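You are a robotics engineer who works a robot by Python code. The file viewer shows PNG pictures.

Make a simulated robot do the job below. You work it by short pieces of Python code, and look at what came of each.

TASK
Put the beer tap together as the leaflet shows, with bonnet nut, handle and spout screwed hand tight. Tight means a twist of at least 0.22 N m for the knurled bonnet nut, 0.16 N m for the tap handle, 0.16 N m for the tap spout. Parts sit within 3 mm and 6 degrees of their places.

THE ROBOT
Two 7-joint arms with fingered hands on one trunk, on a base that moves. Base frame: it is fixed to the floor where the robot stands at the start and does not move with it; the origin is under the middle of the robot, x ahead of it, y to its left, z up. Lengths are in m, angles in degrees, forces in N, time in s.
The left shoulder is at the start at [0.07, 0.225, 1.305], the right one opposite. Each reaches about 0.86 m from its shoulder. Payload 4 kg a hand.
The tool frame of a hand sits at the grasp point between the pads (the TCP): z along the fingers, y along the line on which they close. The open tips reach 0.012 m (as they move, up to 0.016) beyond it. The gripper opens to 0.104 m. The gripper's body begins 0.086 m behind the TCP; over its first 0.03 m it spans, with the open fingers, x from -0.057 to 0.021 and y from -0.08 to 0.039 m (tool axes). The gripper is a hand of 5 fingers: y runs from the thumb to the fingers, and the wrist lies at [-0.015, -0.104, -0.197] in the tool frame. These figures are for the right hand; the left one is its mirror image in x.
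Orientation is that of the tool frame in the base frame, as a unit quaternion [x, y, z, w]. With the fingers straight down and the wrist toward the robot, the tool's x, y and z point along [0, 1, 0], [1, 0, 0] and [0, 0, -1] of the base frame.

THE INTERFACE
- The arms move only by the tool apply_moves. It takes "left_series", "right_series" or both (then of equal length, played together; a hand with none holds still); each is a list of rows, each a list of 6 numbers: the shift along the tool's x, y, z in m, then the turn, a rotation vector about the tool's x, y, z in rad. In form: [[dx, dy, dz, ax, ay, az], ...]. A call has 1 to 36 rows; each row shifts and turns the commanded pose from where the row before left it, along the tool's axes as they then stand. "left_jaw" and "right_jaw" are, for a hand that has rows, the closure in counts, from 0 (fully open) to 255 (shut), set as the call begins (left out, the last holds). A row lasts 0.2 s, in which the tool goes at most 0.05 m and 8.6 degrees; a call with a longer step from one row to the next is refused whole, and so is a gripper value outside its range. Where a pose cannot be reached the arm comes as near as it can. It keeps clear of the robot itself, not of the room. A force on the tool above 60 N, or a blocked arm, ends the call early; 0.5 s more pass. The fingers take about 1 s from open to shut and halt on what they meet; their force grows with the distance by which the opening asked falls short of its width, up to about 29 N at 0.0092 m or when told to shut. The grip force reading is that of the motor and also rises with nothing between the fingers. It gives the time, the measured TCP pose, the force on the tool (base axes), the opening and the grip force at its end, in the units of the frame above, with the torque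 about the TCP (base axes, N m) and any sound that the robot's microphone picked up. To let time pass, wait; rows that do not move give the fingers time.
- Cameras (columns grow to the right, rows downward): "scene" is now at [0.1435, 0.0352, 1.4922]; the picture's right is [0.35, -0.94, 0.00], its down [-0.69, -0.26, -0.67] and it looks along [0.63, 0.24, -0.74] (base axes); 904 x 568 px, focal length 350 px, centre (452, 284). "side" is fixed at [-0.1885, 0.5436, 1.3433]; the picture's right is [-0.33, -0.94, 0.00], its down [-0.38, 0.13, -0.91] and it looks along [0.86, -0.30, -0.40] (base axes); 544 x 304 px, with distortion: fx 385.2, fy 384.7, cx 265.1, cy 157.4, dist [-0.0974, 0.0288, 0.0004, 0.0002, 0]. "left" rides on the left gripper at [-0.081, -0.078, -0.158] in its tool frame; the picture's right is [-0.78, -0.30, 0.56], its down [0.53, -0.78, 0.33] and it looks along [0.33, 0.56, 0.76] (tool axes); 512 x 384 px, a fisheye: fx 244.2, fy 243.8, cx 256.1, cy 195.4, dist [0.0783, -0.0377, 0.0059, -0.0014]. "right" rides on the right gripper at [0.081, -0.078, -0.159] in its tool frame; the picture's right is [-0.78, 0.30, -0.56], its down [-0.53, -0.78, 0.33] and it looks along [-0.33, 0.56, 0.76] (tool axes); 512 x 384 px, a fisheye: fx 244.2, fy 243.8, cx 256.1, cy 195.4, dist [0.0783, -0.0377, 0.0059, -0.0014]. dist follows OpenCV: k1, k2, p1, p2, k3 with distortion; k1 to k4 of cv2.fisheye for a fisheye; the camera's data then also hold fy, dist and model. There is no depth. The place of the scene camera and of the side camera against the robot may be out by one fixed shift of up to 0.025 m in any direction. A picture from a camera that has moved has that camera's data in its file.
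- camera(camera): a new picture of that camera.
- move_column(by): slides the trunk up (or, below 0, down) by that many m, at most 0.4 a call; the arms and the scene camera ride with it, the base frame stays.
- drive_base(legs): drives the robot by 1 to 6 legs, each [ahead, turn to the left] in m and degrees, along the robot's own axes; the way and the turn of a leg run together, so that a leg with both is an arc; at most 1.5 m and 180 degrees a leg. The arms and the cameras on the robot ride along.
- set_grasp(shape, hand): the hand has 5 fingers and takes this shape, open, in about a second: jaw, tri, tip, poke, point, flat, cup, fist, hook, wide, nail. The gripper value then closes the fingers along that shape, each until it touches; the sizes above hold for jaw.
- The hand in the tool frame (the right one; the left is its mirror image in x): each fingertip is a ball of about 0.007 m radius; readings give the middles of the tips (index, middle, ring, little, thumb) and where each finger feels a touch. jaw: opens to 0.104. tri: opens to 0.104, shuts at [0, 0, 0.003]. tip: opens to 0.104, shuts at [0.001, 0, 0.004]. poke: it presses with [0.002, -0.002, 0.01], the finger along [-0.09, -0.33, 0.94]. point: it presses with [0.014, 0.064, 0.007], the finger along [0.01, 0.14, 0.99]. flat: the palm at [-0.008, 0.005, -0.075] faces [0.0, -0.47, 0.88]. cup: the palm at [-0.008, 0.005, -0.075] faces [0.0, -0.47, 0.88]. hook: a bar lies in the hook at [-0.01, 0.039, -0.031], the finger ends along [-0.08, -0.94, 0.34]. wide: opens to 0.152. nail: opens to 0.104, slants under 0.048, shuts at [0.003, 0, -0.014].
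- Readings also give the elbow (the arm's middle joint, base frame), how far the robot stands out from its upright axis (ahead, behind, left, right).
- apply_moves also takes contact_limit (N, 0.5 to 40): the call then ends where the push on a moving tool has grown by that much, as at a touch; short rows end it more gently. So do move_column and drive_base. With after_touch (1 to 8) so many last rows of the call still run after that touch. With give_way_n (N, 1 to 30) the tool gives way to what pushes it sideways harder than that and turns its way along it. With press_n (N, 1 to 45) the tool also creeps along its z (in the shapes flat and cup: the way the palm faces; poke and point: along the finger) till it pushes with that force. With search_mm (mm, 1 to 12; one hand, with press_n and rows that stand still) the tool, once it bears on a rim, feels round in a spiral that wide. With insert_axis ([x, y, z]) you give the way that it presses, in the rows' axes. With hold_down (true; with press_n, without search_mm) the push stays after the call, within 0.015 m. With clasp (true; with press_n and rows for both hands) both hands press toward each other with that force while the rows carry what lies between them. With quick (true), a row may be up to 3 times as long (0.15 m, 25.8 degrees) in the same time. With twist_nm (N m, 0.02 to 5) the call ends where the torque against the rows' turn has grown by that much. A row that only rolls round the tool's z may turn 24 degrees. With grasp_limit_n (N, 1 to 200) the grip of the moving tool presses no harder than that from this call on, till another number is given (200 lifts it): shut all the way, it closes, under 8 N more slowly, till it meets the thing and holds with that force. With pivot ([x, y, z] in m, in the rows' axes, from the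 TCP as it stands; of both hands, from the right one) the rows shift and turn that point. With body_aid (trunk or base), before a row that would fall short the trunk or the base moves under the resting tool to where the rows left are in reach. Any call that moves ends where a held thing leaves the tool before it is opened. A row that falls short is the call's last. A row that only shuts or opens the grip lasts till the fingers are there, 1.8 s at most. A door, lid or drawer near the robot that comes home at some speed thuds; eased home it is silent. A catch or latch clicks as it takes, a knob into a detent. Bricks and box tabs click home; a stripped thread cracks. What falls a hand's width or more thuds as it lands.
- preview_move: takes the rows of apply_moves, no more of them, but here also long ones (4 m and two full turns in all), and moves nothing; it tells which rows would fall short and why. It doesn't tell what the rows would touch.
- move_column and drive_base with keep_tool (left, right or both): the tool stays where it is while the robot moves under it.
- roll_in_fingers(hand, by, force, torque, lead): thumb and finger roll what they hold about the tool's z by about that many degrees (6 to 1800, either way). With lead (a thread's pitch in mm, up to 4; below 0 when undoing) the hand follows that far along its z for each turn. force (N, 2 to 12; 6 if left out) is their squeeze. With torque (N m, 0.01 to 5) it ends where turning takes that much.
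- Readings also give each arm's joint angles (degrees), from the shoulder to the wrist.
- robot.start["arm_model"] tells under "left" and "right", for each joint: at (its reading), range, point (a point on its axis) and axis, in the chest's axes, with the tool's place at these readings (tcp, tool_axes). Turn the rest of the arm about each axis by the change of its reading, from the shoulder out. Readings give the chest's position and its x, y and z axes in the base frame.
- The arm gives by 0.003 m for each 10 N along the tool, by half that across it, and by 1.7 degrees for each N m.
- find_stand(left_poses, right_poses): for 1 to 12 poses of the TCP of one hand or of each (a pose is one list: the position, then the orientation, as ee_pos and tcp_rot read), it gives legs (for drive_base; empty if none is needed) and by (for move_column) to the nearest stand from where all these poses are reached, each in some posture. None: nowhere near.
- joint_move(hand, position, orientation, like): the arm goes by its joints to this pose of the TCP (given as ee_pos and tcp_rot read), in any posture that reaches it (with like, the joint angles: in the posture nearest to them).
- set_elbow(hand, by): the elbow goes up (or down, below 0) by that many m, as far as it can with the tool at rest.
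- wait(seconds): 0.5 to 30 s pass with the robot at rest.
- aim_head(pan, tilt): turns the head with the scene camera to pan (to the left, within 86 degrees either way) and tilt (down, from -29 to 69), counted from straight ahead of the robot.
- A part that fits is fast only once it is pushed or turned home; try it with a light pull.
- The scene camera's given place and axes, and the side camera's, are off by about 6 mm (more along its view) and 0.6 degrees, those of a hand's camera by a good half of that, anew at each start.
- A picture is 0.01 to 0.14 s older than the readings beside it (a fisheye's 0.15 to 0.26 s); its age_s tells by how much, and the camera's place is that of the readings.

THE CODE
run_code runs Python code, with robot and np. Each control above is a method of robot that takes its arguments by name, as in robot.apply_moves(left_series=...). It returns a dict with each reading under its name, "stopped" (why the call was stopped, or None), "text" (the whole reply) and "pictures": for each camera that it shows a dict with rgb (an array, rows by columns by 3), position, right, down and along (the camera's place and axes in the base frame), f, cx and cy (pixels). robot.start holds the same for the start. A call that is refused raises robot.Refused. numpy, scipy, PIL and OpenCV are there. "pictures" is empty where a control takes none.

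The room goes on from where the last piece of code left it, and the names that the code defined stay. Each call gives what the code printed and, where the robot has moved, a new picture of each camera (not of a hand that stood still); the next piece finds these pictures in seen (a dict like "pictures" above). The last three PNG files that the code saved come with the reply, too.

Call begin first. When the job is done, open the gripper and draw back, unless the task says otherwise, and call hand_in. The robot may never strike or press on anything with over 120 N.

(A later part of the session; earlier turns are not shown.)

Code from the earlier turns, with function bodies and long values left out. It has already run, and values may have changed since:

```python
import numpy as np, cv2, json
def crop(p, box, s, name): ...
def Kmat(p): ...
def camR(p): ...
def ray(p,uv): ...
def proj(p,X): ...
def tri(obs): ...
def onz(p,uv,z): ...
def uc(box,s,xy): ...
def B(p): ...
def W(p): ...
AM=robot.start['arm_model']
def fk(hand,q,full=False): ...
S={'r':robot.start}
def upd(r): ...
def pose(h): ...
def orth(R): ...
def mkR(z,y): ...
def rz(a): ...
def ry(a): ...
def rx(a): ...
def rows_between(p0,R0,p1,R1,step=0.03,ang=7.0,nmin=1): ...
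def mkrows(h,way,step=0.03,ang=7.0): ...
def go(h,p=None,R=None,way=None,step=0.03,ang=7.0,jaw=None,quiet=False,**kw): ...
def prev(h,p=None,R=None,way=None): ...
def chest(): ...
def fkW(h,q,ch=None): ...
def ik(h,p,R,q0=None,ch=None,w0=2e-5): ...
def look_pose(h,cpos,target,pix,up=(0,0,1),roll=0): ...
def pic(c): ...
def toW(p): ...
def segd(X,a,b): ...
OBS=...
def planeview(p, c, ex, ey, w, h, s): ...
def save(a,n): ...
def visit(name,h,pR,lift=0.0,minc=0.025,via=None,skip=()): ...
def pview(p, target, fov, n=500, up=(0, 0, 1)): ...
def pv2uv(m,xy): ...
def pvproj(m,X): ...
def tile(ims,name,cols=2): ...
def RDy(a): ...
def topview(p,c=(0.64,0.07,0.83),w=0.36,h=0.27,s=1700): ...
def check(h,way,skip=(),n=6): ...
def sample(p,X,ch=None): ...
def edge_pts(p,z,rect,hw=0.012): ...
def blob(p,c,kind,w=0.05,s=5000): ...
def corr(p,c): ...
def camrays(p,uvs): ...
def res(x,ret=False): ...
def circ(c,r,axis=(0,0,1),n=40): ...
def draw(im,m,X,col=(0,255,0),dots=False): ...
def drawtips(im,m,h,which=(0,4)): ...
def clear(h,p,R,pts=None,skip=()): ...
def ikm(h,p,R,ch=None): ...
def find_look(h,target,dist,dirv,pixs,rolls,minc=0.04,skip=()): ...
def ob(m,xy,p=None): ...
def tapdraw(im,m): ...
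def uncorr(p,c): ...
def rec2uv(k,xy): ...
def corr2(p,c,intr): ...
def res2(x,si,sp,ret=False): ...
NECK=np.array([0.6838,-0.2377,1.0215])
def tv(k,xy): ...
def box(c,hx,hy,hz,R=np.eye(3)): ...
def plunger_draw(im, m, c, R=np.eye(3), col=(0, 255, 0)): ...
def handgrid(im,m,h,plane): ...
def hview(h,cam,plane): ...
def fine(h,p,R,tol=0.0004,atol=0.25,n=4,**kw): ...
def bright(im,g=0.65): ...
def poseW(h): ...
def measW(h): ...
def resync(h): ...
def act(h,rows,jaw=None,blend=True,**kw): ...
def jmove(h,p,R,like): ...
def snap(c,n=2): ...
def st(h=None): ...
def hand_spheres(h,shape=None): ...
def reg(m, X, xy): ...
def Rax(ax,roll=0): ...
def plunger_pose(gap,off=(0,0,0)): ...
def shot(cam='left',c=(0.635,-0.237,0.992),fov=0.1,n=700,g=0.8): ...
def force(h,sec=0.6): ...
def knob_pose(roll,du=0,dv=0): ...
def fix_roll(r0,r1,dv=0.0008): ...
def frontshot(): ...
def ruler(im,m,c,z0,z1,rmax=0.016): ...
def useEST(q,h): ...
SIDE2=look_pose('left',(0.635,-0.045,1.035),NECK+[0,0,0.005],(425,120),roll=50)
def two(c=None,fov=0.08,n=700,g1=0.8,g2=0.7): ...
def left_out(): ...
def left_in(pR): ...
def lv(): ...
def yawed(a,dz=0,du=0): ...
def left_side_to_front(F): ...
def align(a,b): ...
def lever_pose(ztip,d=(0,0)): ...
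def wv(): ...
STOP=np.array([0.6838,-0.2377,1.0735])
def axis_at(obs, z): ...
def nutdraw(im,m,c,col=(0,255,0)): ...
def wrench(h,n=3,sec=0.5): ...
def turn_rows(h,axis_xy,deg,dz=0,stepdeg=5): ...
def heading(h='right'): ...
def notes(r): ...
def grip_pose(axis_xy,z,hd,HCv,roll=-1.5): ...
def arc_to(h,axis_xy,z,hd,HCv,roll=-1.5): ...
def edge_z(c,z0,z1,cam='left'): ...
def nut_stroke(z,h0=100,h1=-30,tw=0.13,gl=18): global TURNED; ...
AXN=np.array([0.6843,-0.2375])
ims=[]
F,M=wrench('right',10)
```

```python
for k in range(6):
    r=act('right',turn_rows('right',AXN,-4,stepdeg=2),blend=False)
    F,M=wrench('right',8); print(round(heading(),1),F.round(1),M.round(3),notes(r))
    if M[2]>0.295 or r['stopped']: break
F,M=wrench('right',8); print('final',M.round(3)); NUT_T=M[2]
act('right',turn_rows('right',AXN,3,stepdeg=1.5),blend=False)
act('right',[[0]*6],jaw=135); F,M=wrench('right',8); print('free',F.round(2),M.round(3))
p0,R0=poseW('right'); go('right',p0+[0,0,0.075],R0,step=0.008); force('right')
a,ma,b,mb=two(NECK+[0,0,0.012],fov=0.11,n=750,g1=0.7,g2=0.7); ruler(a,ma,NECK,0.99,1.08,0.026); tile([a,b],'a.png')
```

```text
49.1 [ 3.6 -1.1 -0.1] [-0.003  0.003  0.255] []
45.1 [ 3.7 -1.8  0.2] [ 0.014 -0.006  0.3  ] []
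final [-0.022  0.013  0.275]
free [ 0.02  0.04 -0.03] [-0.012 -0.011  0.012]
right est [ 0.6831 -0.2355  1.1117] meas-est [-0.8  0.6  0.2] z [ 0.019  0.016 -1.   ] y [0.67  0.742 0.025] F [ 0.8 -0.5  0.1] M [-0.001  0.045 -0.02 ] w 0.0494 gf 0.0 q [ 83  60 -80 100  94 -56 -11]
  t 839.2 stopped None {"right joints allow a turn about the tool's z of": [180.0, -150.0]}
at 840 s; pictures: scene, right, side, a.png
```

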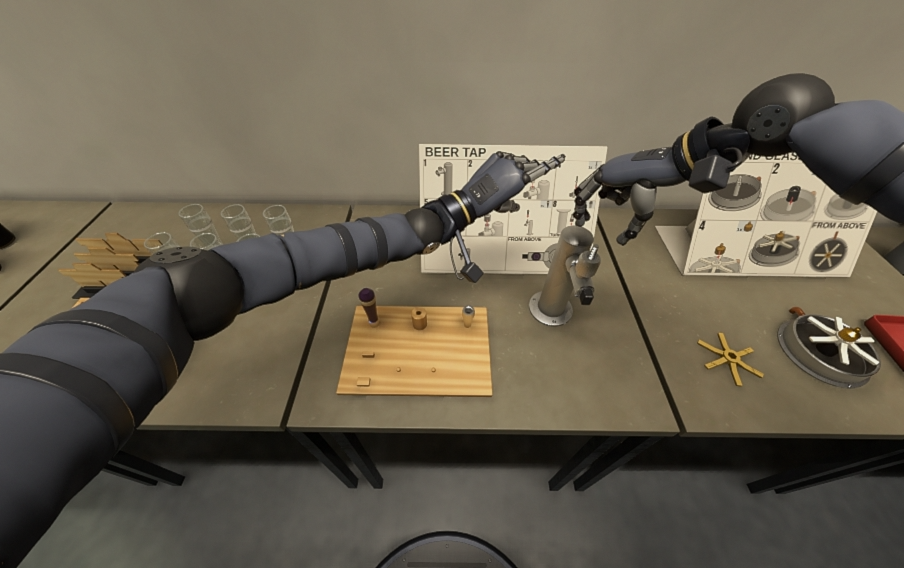

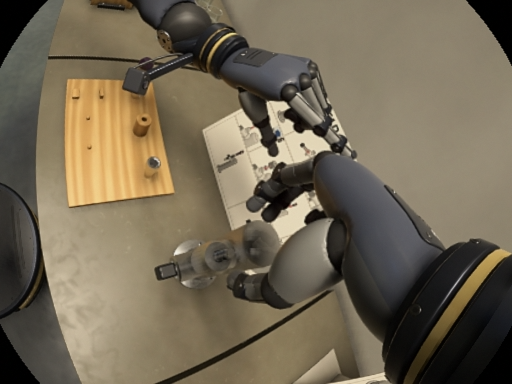

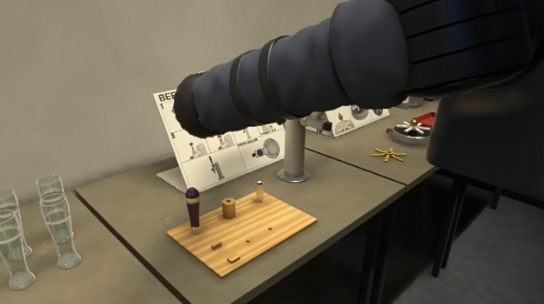

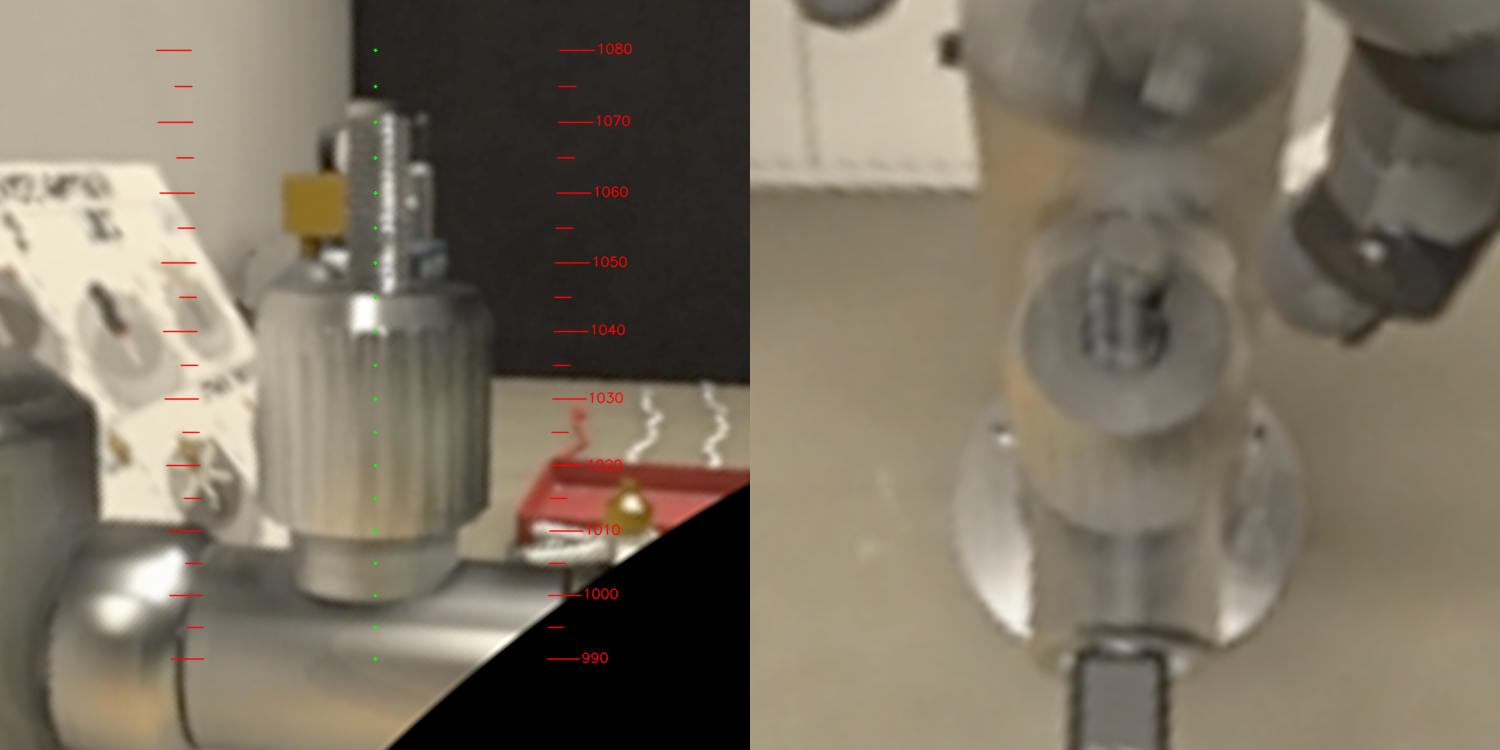

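```python
OBS['neck']=((0.684,-0.237,1.02),(0.684,-0.237,1.031),0.019)
LOUT=(np.array([0.60,0.36,1.14]),rz(25)@SIDE2[1])
left_out()
HA=np.array([0.7042,0.1606,0.925]); RH=RDy(55)@rx(-1.5); HCH=np.array([0.0008,0.0,0.0033])
g=np.r_[HA[:2],0.9015]-RH@HCH
act('right',[[0]*6],jaw=138)
print(clear('right',g,RH,skip=('handle','handle2')))
way=[((0.66,-0.1,1.12),RH),(g+[0,0,0.10],RH),(g+[0,0,0.04],RH)]
def hdraw(im,m,top,R=np.eye(3),col=(0,255,0)):
    for dz,r in ((0,0.0075),(0.017,0.016),(0.03,0.016),(0.097,0.0102),(0.115,0.0102)): draw(im,m,circ(top-R[:,2]*dz,r,R[:,2]),col,True)
def hv(top):
    im,m=pview(useEST(snap('right'),'right'),top-[0,0,0.04],0.13,700); im=bright(im,0.7); hdraw(im,m,top); drawtips(im,m,'right',(0,1,4)); return im
if check('right',way,skip=('handle','handle2'))>0.015:
    go('right',way=way); force('right'); save(hv(HA),'a.png')
```

```text
clearance {'other': 0.066, 'column': 0.101, 'faucet': 0.131, 'handle': 0.142} reach ok
{'lever': 0.071, 'table': 0.086, 'glasses': 0.122, 'spout': 0.161}
clearance {'stem': 0.034, 'neck': 0.056, 'column': 0.075, 'faucet': 0.095} reach ok
right est [0.7052 0.1609 0.9454] meas-est [0.2 0.5 0.4] z [ 0.017  0.023 -1.   ] y [0.576 0.817 0.029] F [ 0.4 -0.2  0.1] M [-0.014  0.018  0.01 ] w 0.0477 gf 0.2 q [ 73  -1 -93  62  67 -42  14]
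  t 849.1 stopped None {"right joints allow a turn about the tool's z of": [70.0, -40.0]}
at 850 s; pictures: scene, right, left, side, a.png
```

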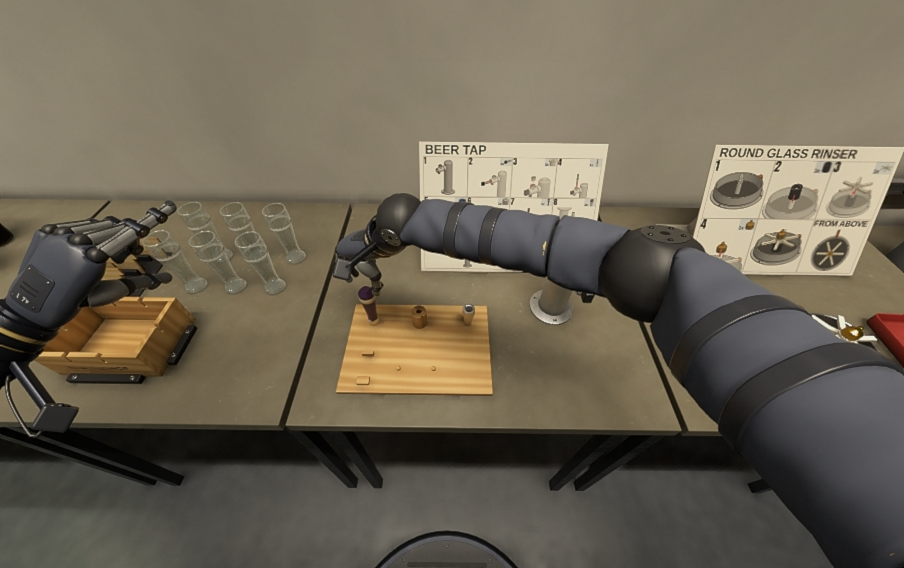

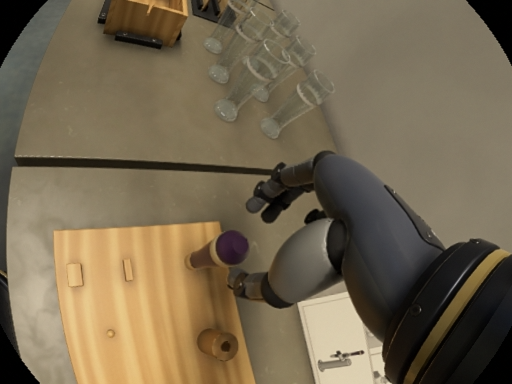

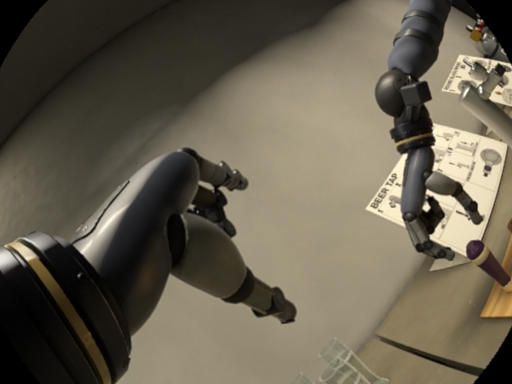

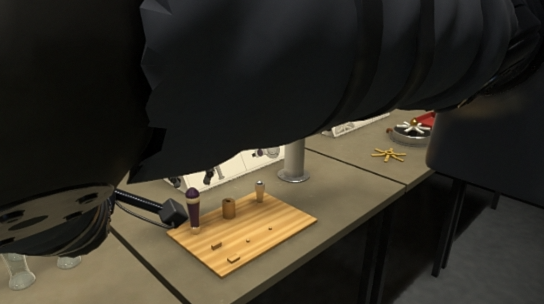

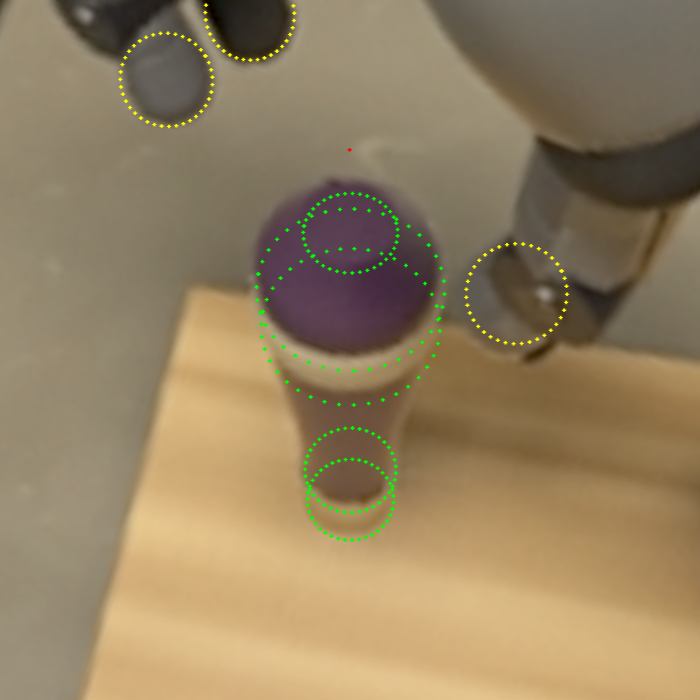

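```python
r=go('right',g+[0.0008,0,0],RH,step=0.01,contact_limit=4)
F0=force('right'); print(F0)
a=hv(HA3) if 'HA3' in globals() else hv(np.array([0.7042,0.1606,0.925]))
s=snap('side'); b,mb=pview(s,[0.7042,0.1606,0.89],0.25,700)
s2=snap('scene'); c,mc=pview(s2,[0.7042,0.1606,0.89],0.25,700)
tile([a,b],'a.png'); print(HA)
```

```text
right est [0.7064 0.1592 0.9053] meas-est [ 1.2 -1.2  0.6] z [ 0.017  0.022 -1.   ] y [0.575 0.817 0.028] F [0.2 0.4 1. ] M [-0.018 -0.014 -0.03 ] w 0.0477 gf 0.0 q [ 69  -2 -93  56  67 -38  10]
  t 852.3 stopped None {"right joints allow a turn about the tool's z of": [70.0, -40.0]}
[-0.2144 -0.1759  0.    ]
[0.7042 0.1606 0.925 ]
at 853 s; pictures: scene, right, side, a.png
```

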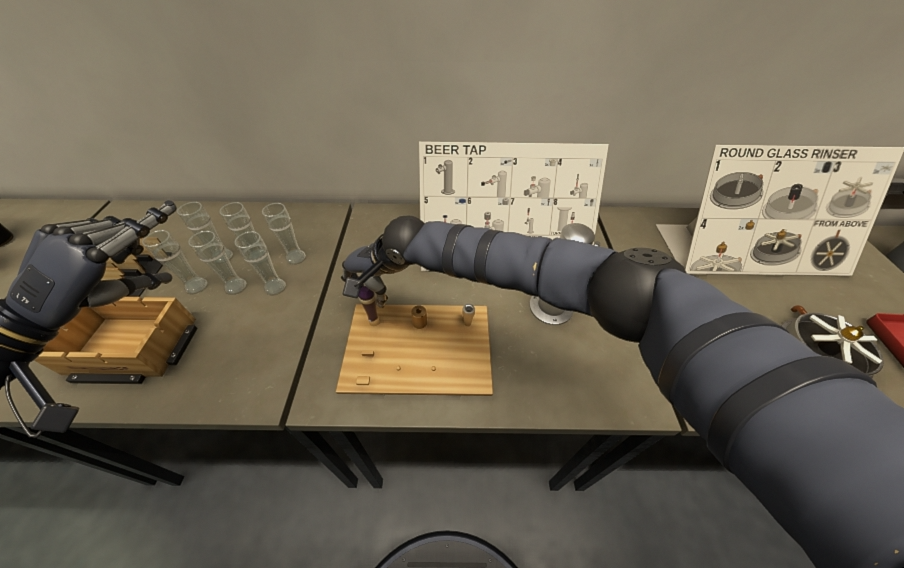

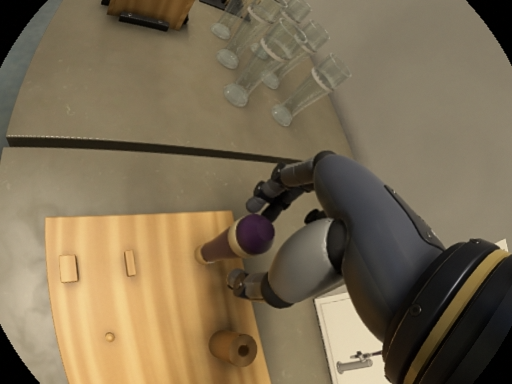

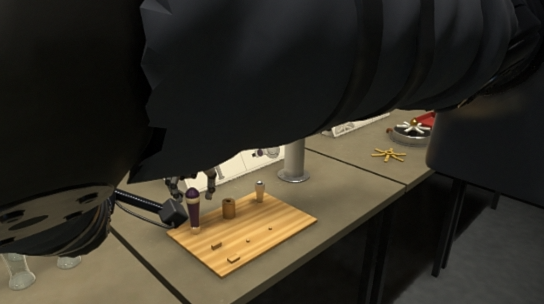

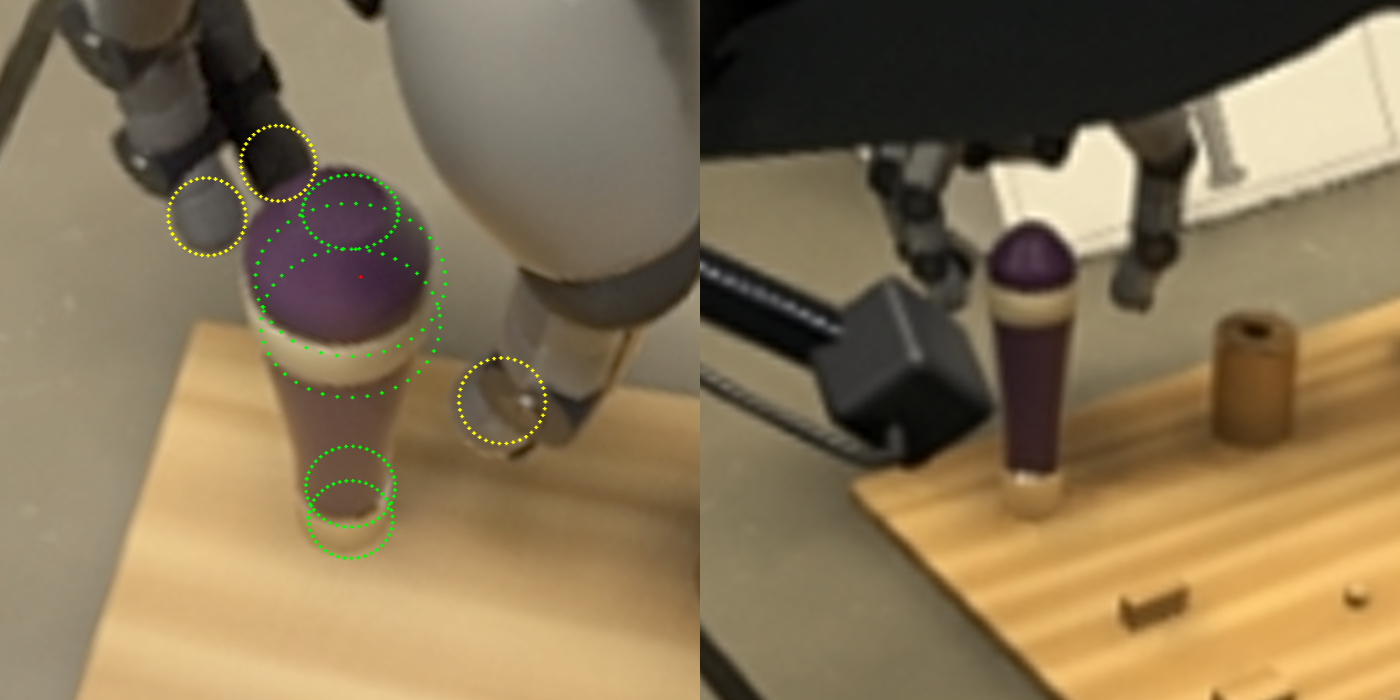

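```python
def onz(m,xy,z):
    o,d=ray(m[0],pv2uv(m,xy)); return o+d*(z-o[2])/d[2]
sn=useEST(snap('right',3),'right')
im,m=pview(sn,np.array([0.7042,0.1606,0.885]),0.13,700)
print(onz(m,(336,266),0.908),onz(m,(338,311),0.895),onz(m,(349,518),0.81), poseW('right')[0], measW('right')[0], sn['position'])
im2,m2=pview(sn,np.array([0.7042,0.1606,0.9]),0.07,800); im2=bright(im2,0.7)
c=onz(m,(337,288),0.9015); 
im3=im2.copy(); hdraw(im3,m2,np.r_[c[:2],0.925]); drawtips(im3,m2,'right',(0,1,4))
tile([im2,im3],'a.png'); print(c)
```

```text
[0.7058 0.1633 0.908 ] [0.7056 0.163  0.895 ] [0.7042 0.1608 0.81  ] [0.7064 0.1592 0.9053] [0.7075 0.1583 0.9061] [0.5931 0.1403 1.0599]
[0.706  0.1632 0.9015]
at 853 s; pictures: a.png
```

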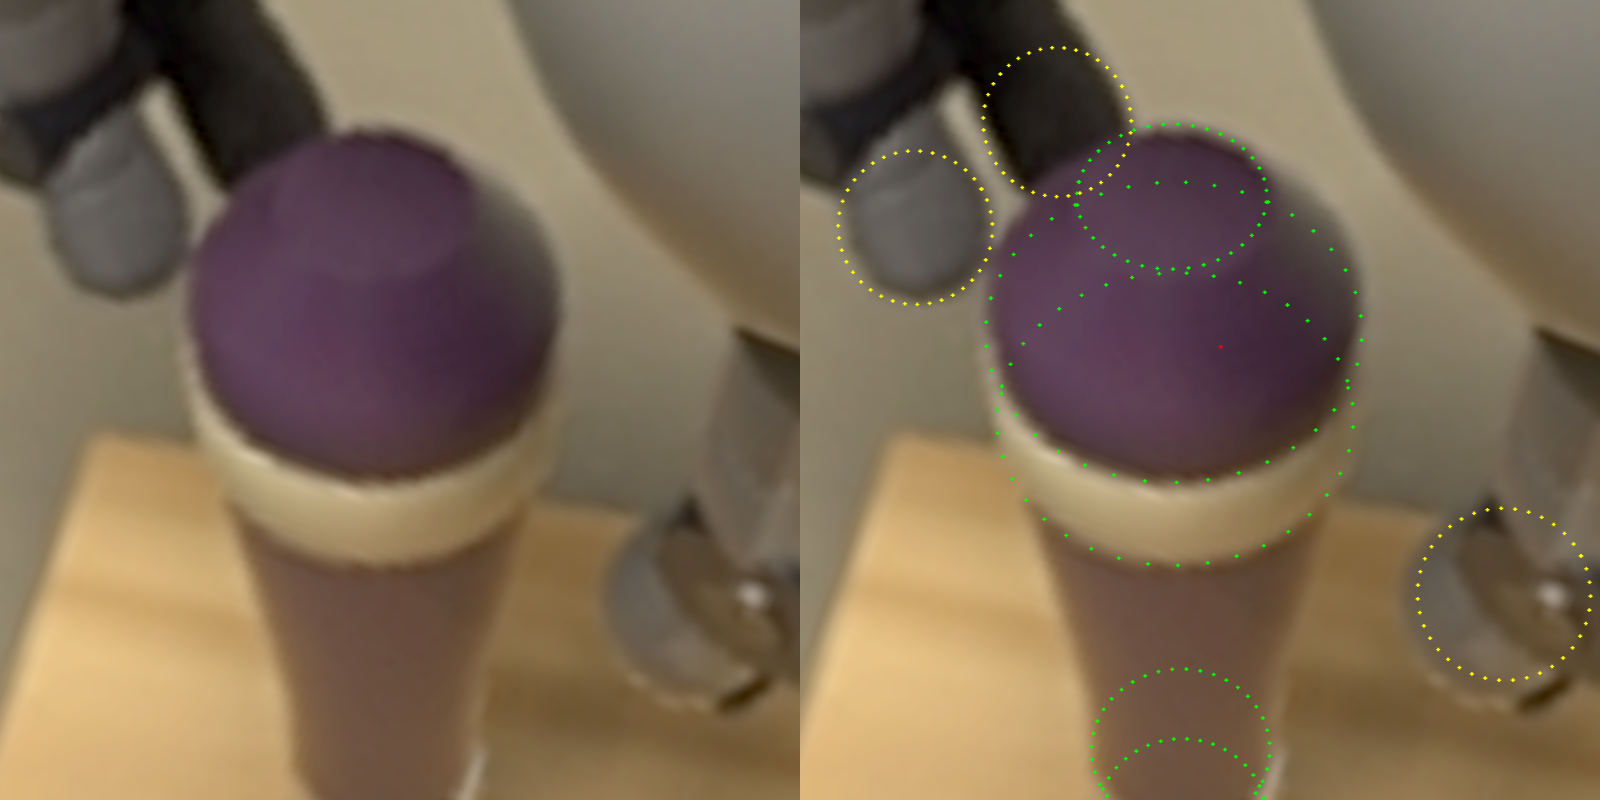

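```python
g2=np.array([0.706,0.1632,0.9015])-RH@HCH
go('right',g2,RH,step=0.004,blend=False); F0=force('right')
sn=useEST(snap('right',3),'right')
im2,m2=pview(sn,np.array([0.7042,0.1606,0.89]),0.11,800); im2=bright(im2,0.7)
im3=im2.copy(); hdraw(im3,m2,np.r_[0.706,0.1632,0.925]); drawtips(im3,m2,'right',(0,1,4))
tile([im2,im3],'a.png'); print(F0,S['r']['right_fingertips'])
```

```text
right est [0.7066 0.1627 0.9048] meas-est [ 0.9 -1.3  0. ] z [ 0.015  0.021 -1.   ] y [0.573 0.819 0.026] F [ 0.  -0.2  0.4] M [-0.031  0.004 -0.02 ] w 0.0477 gf 0.1 q [ 69  -3 -93  55  68 -38   8]
  t 853.5 stopped None {"right joints allow a turn about the tool's z of": [70.0, -30.0]}
[ 0.1359 -0.0634 -0.16  ] [[0.0086, 0.0308, 0.0042], [-0.0093, 0.0312, 0.0041], [-0.0255, -0.008, -0.0546], [-0.0367, -0.0091, -0.0629], [-0.0007, -0.0322, 0.0028]]
at 854 s; pictures: scene, right, side, a.png
```

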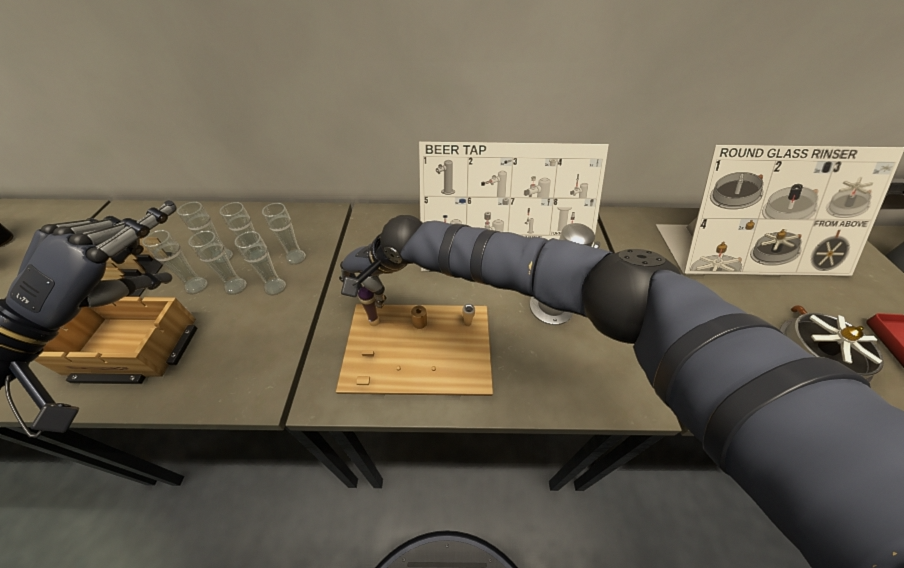

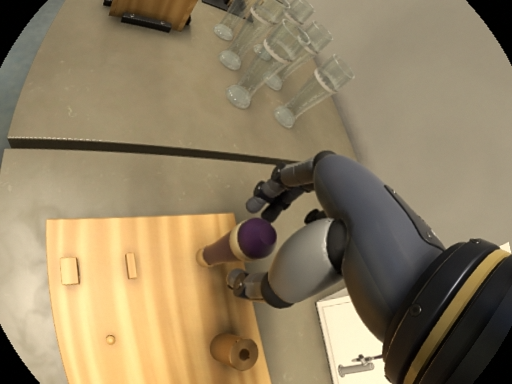

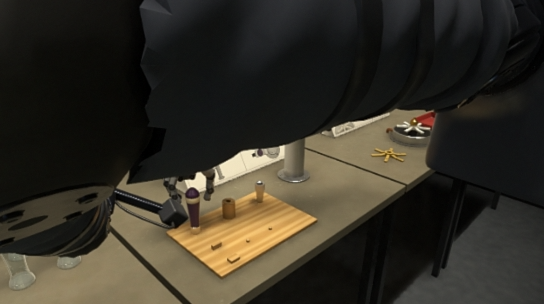

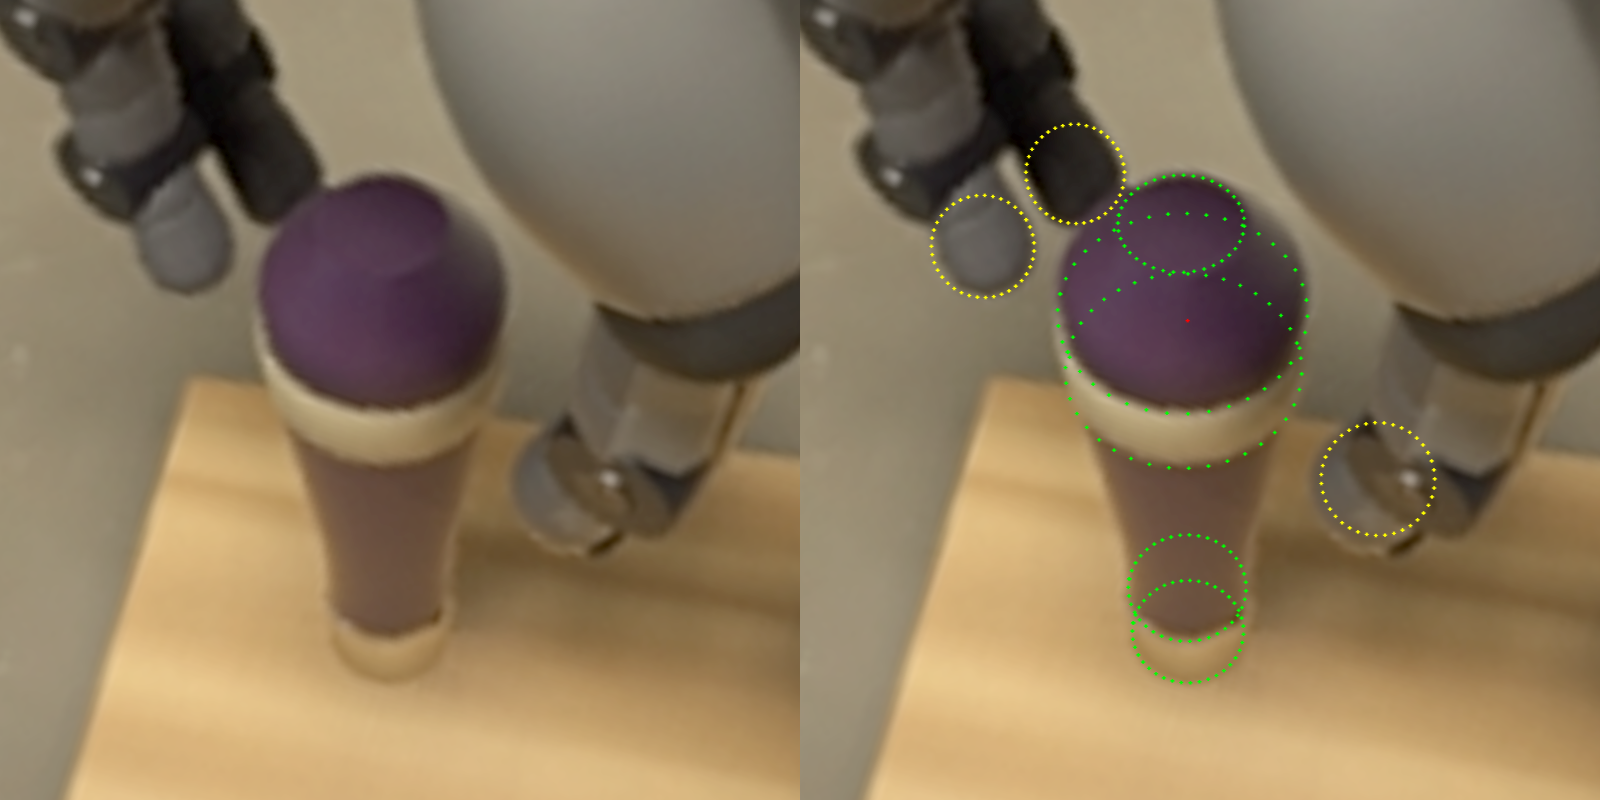

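```python
act('right',[[0]*6],jaw=255,grasp_limit_n=5); print(force('right')-F0,S['r']['right_grip_width'],S['r']['right_grip_force'])
act('right',[[0]*6]*2,jaw=255,grasp_limit_n=15); print(force('right')-F0,S['r']['right_grip_width'],S['r']['right_grip_force'],S['r']['right_fingertips'],notes(S['r']))
sn=useEST(snap('right',3),'right')
im2,m2=pview(sn,np.array([0.7042,0.1606,0.89]),0.11,800); im2=bright(im2,0.7)
im3=im2.copy(); hdraw(im3,m2,np.r_[0.706,0.1632,0.925]); drawtips(im3,m2,'right',(0,1,4))
tile([im2,im3],'a.png'); print([l for l in S['r']['text'].split('\n') if 'touch' in l])
```

```text
[0.07   0.2211 0.51  ] 0.0214 5.1
[-0.2266  0.1057  0.53  ] 0.019 15.3 [[0.0088, 0.0182, 0.005], [-0.0092, 0.017, 0.0038], [-0.0253, -0.0032, -0.0649], [-0.0373, -0.0056, -0.07], [-0.0002, -0.021, 0.0036]] []
['right_touch: [[0.0076, 0.013, 0.0044], [-0.0069, 0.0119, 0.0027], -, -, [0.001, -0.0161, 0.0036]]']
at 857 s; pictures: scene, right, side, a.png
```

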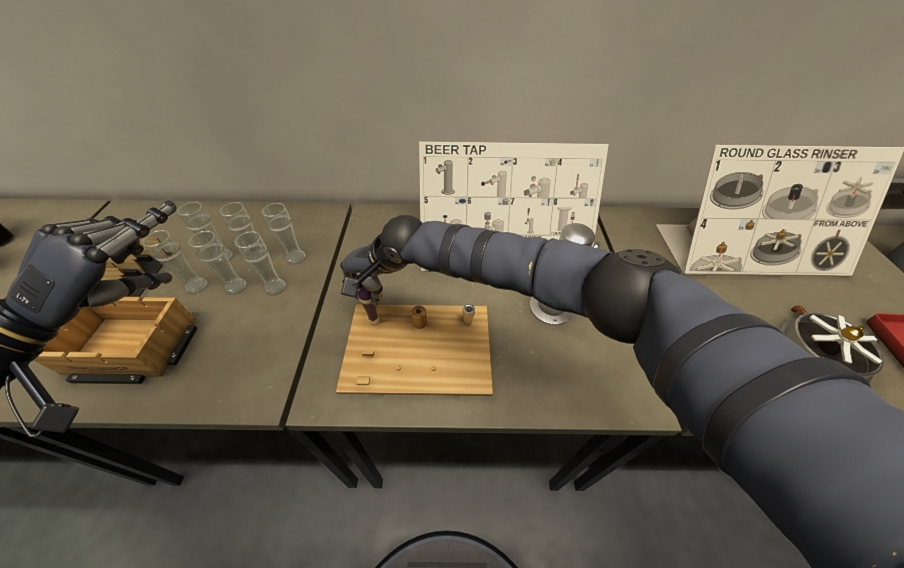

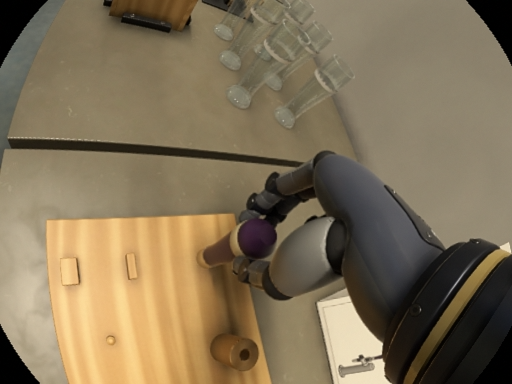

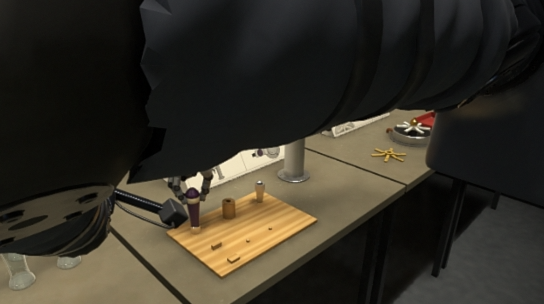

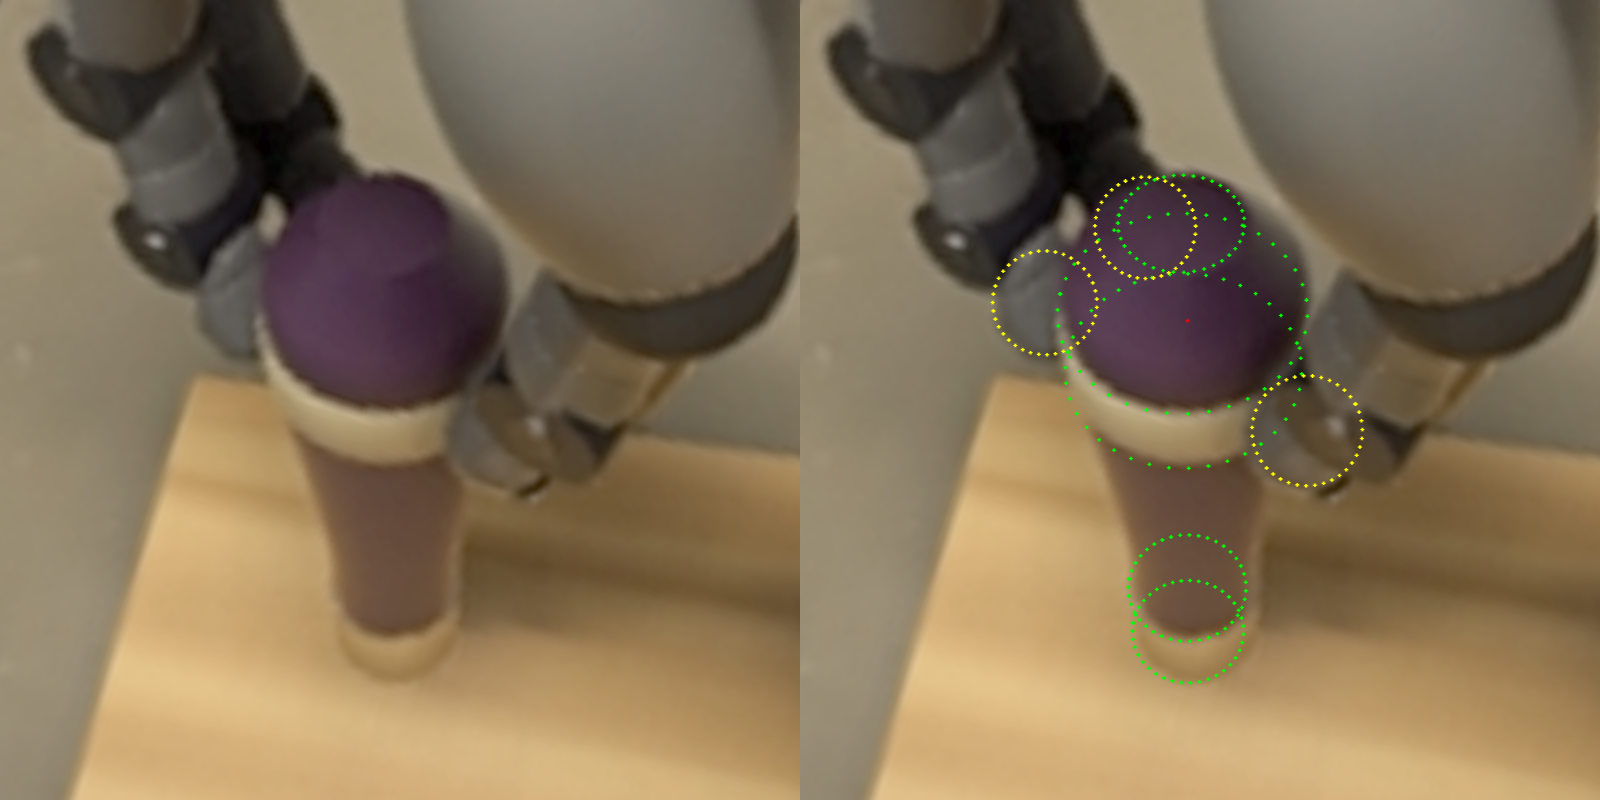

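```python
pG,RG=poseW('right'); HTOP=RG.T@(np.array([0.706,0.1632,0.925])-pG); HAX=RG.T@np.array([0,0,1.0]); print(HTOP,HAX)
r=go('right',pG+[0,0,0.012],None,step=0.003,contact_limit=6,blend=False); print(force('right')-F0)
if not r['stopped']:
    r=go('right',pG+[0,0,0.05],None,step=0.008,contact_limit=6,blend=False); print(force('right')-F0)
def hview(n=800,fov=0.13):
    p,R=poseW('right'); top=p+R@HTOP; ax=R@HAX
    sn=useEST(snap('right',3),'right')
    im2,m2=pview(sn,top-ax*0.04,fov,n); im2=bright(im2,0.7)
    hdraw(im2,m2,top,align([0,0,1],ax)); return im2,m2
im,m=hview()
b,mb=pview(snap('side',3),[0.7042,0.1606,0.89],0.25,800)
tile([im,b],'a.png'); print([l for l in S['r']['text'].split('\n') if 'touch' in l])
```

```text
[ 0.0008  0.0006 -0.0202] [-0.      0.0262 -0.9997]
right est [0.7066 0.1627 0.9168] meas-est [ 1.6 -0.8  0.6] z [ 0.015  0.021 -1.   ] y [0.573 0.819 0.026] F [0.1 0.4 0.1] M [-0.004 -0.009  0.01 ] w 0.0198 gf 15.1 q [ 70  -3 -92  57  68 -40   9]
  t 858.6 stopped None {'right_touch': [[0.007, 0.0132, 0.0035], [-0.0066, 0.0118, 0.0033], None, None, [0.0011, -0.0156, 0.0027]], "right joints allow a turn about the tool's z of": [70.0, -40.0]}
[-0.3238  0.0627 -0.34  ]
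right est [0.7066 0.1627 0.9548] meas-est [ 1.  -1.8 -0.1] z [ 0.015  0.021 -1.   ] y [0.573 0.819 0.026] F [-0.4 -0.3 -1.2] M [ 0.027 -0.013  0.01 ] w 0.0198 gf 14.6 q [ 74  -1 -92  61  69 -43  12]
  t 861.2 stopped None {'right_touch': [[0.0079, 0.0126, 0.0037], [-0.0072, 0.0121, 0.0032], None, None, [0.0008, -0.0155, 0.0028]], "right joints allow a turn about the tool's z of": [70.0, -40.0]}
[ 0.1166 -0.0102 -0.7   ]
['right_touch: [[0.0064, 0.013, 0.0042], [-0.007, 0.0127, 0.003], -, -, [0.0012, -0.0159, 0.0029]]']
at 862 s; pictures: scene, right, side, a.png
```

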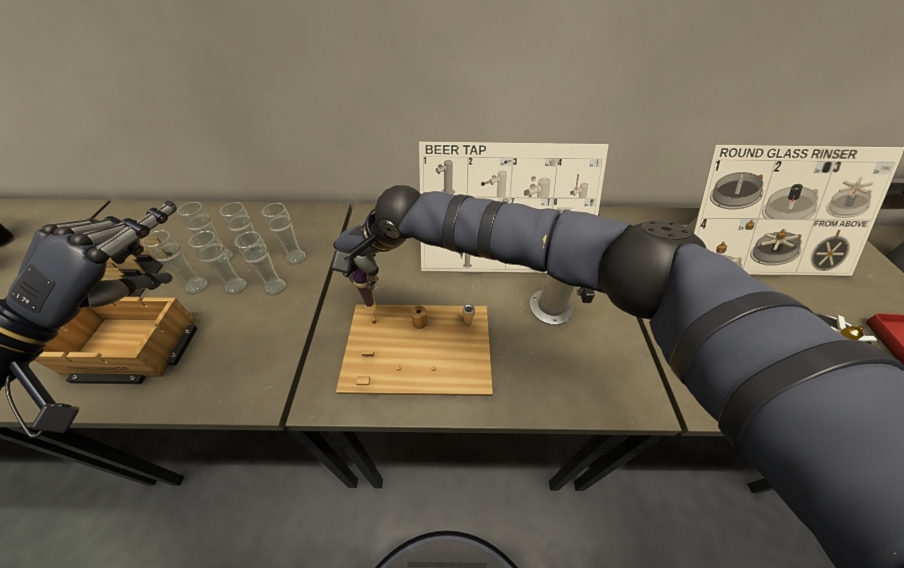

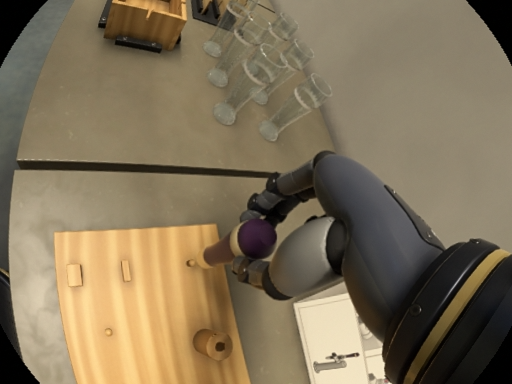

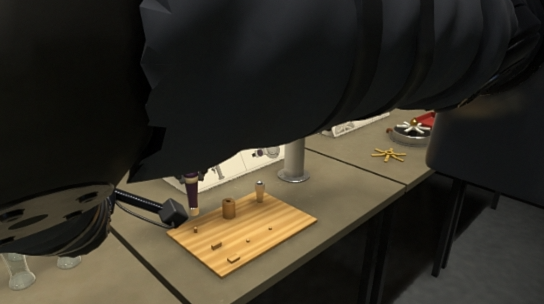

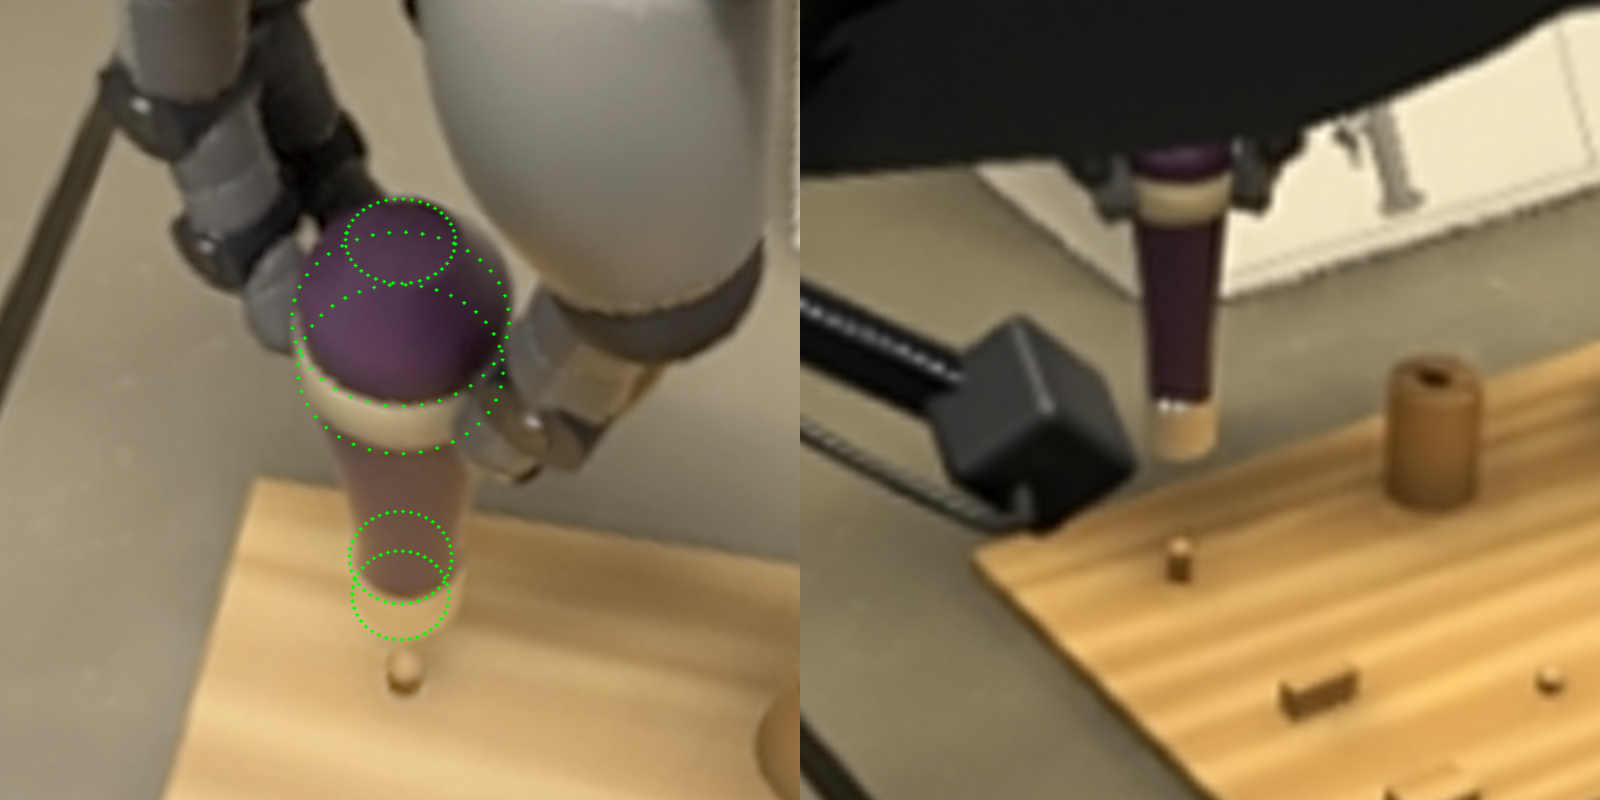

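```python
for k in ('handle','handle2'): OBS.pop(k,None)
OBS['peg']=((0.7042,0.1606,0.81),(0.7042,0.1606,0.825),0.005)
print(chest(), AM['right']['range'])
ch0=chest()
for dz in (0,0.07,0.13):
    ch=(ch0[0]+np.array([0,0,dz]),)+tuple(ch0[1:])
    out=[]; q=None
    for hd in (120,100,80,55,30,0,-30,-50,-70):
        p,R=grip_pose(AXN,1.155,hd,HCH)
        q,e,pts=ik('right',p,R,q,ch)
        out.append((hd,round(e,4),q.round().astype(int).tolist()))
    print(dz); [print('  ',o) for o in out]
```

```text
(array([0.118 , 0.0006, 1.2963]), array([[ 1.    ,  0.0033,  0.0002],
       [-0.0033,  1.    ,  0.0002],
       [-0.0002, -0.0002,  1.    ]])) [[-66.0, 170.0], [-23.0, 147.0], [-147.0, 147.0], [2.0, 144.0], [-164.0, 164.0], [-115.0, 115.0], [-172.0, 172.0]]
0
   (120, 0.0, [82, 36, -62, 59, 112, -110, -88])
   (100, 0.0, [79, 43, -60, 70, 112, -97, -69])
   (80, 0.0, [77, 49, -59, 81, 108, -84, -49])
   (55, 0.0, [75, 56, -59, 94, 96, -72, -20])
   (30, 0.0, [75, 58, -60, 105, 77, -71, 14])
   (0, 0.0, [76, 54, -62, 112, 58, -85, 51])
   (-30, 0.0, [78, 45, -65, 110, 48, -106, 80])
   (-50, 0.0, [90, 41, -80, 105, 55, -112, 103])
   (-70, 0.0, [104, 35, -99, 96, 70, -112, 125])
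0.07
   (120, 0.0, [76, 37, -64, 60, 111, -104, -93])
   (100, 0.0, [73, 44, -62, 71, 110, -91, -74])
   (80, 0.0, [70, 50, -61, 82, 106, -77, -54])
   (55, 0.0, [68, 57, -62, 95, 93, -64, -23])
   (30, 0.0, [66, 59, -61, 106, 71, -63, 14])
   (0, 0.0, [65, 55, -61, 113, 49, -79, 53])
   (-30, 0.0, [67, 45, -63, 111, 39, -102, 81])
   (-50, 0.0, [74, 40, -72, 106, 42, -112, 101])
   (-70, 0.0, [90, 36, -93, 97, 60, -112, 126])
0.13
   (120, 0.0, [72, 36, -66, 58, 109, -99, -98])
   (100, 0.0, [68, 43, -64, 69, 109, -86, -79])
   (80, 0.0, [65, 50, -63, 81, 105, -72, -58])
   (55, 0.0, [62, 56, -64, 94, 91, -58, -26])
   (30, 0.0, [58, 58, -62, 104, 66, -57, 14])
   (0, 0.0, [55, 53, -60, 111, 42, -74, 53])
   (-30, 0.0, [56, 44, -60, 110, 30, -97, 80])
   (-50, 0.0, [57, 37, -60, 104, 26, -112, 94])
   (-70, 0.0, [78, 35, -86, 96, 49, -112, 125])
at 862 s; pictures: none, as the robot has not moved
```

```python
r=upd(robot.move_column(by=0.10)); resync('left'); resync('right'); st()
p,R=poseW('right')
pT,RT=grip_pose(AXN,1.0735+0.0915+0.03,55,HCH)
way=[(np.r_[p[:2]+[-0.02,-0.02],pT[2]+0.01],None),(pT+[0,0,0.01],RT),(pT,RT)]
if check('right',way)>0.03:
    go('right',way=way,step=0.025); print(force('right'))
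im,m=hview(); tapdraw(im,m); draw(im,m,circ(STOP,0.00475),(255,0,0),True); print(STOP)
tile([im],'a.png',1)
```

```text
left est [0.5977 0.3608 1.2409] meas-est [0. 0. 0.] z [ 0.873 -0.324 -0.363] y [ 0.187 -0.467  0.865] F [ 0.4  0.5 -0.8] M [ 0.022  0.001 -0.03 ] w 0.1041 gf 0.1 q [ 39  98 -78 114  63  52  -8]
right est [0.7076 0.163  1.0526] meas-est [0. 0. 0.] z [ 0.01   0.022 -1.   ] y [0.572 0.82  0.024] F [-0.   0.4 -0.9] M [-0.001  0.022 -0.03 ] w 0.0193 gf 15.5 q [ 74  -1 -92  61  70 -43  12]
  t 863.5 stopped None {'right_touch': [[0.0073, 0.0133, 0.004], [-0.006, 0.0113, 0.0033], None, None, [0.0008, -0.0164, 0.0034]]}
clearance {'stem': 0.114, 'neck': 0.139, 'column': 0.148, 'other': 0.159} reach ok
right est [ 0.6852 -0.2376  1.1994] meas-est [0.2 0.2 0.5] z [ 0.012  0.022 -1.   ] y [0.572 0.82  0.025] F [ 0.7  0.5 -1.5] M [ 0.014 -0.018  0.01 ] w 0.0194 gf 14.9 q [ 82  59 -78  95 100 -59 -23]
  t 868.8 stopped None {'right_touch': [[0.0074, 0.013, 0.0039], [-0.0062, 0.0116, 0.0026], None, None, [0.0002, -0.0162, 0.0036]], "right joints allow a turn about the tool's z of": [190.0, -140.0]}
[-0.101   0.2567 -0.43  ]
[ 0.6838 -0.2377  1.0735]
at 869 s; pictures: scene, right, left, side, a.png
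```

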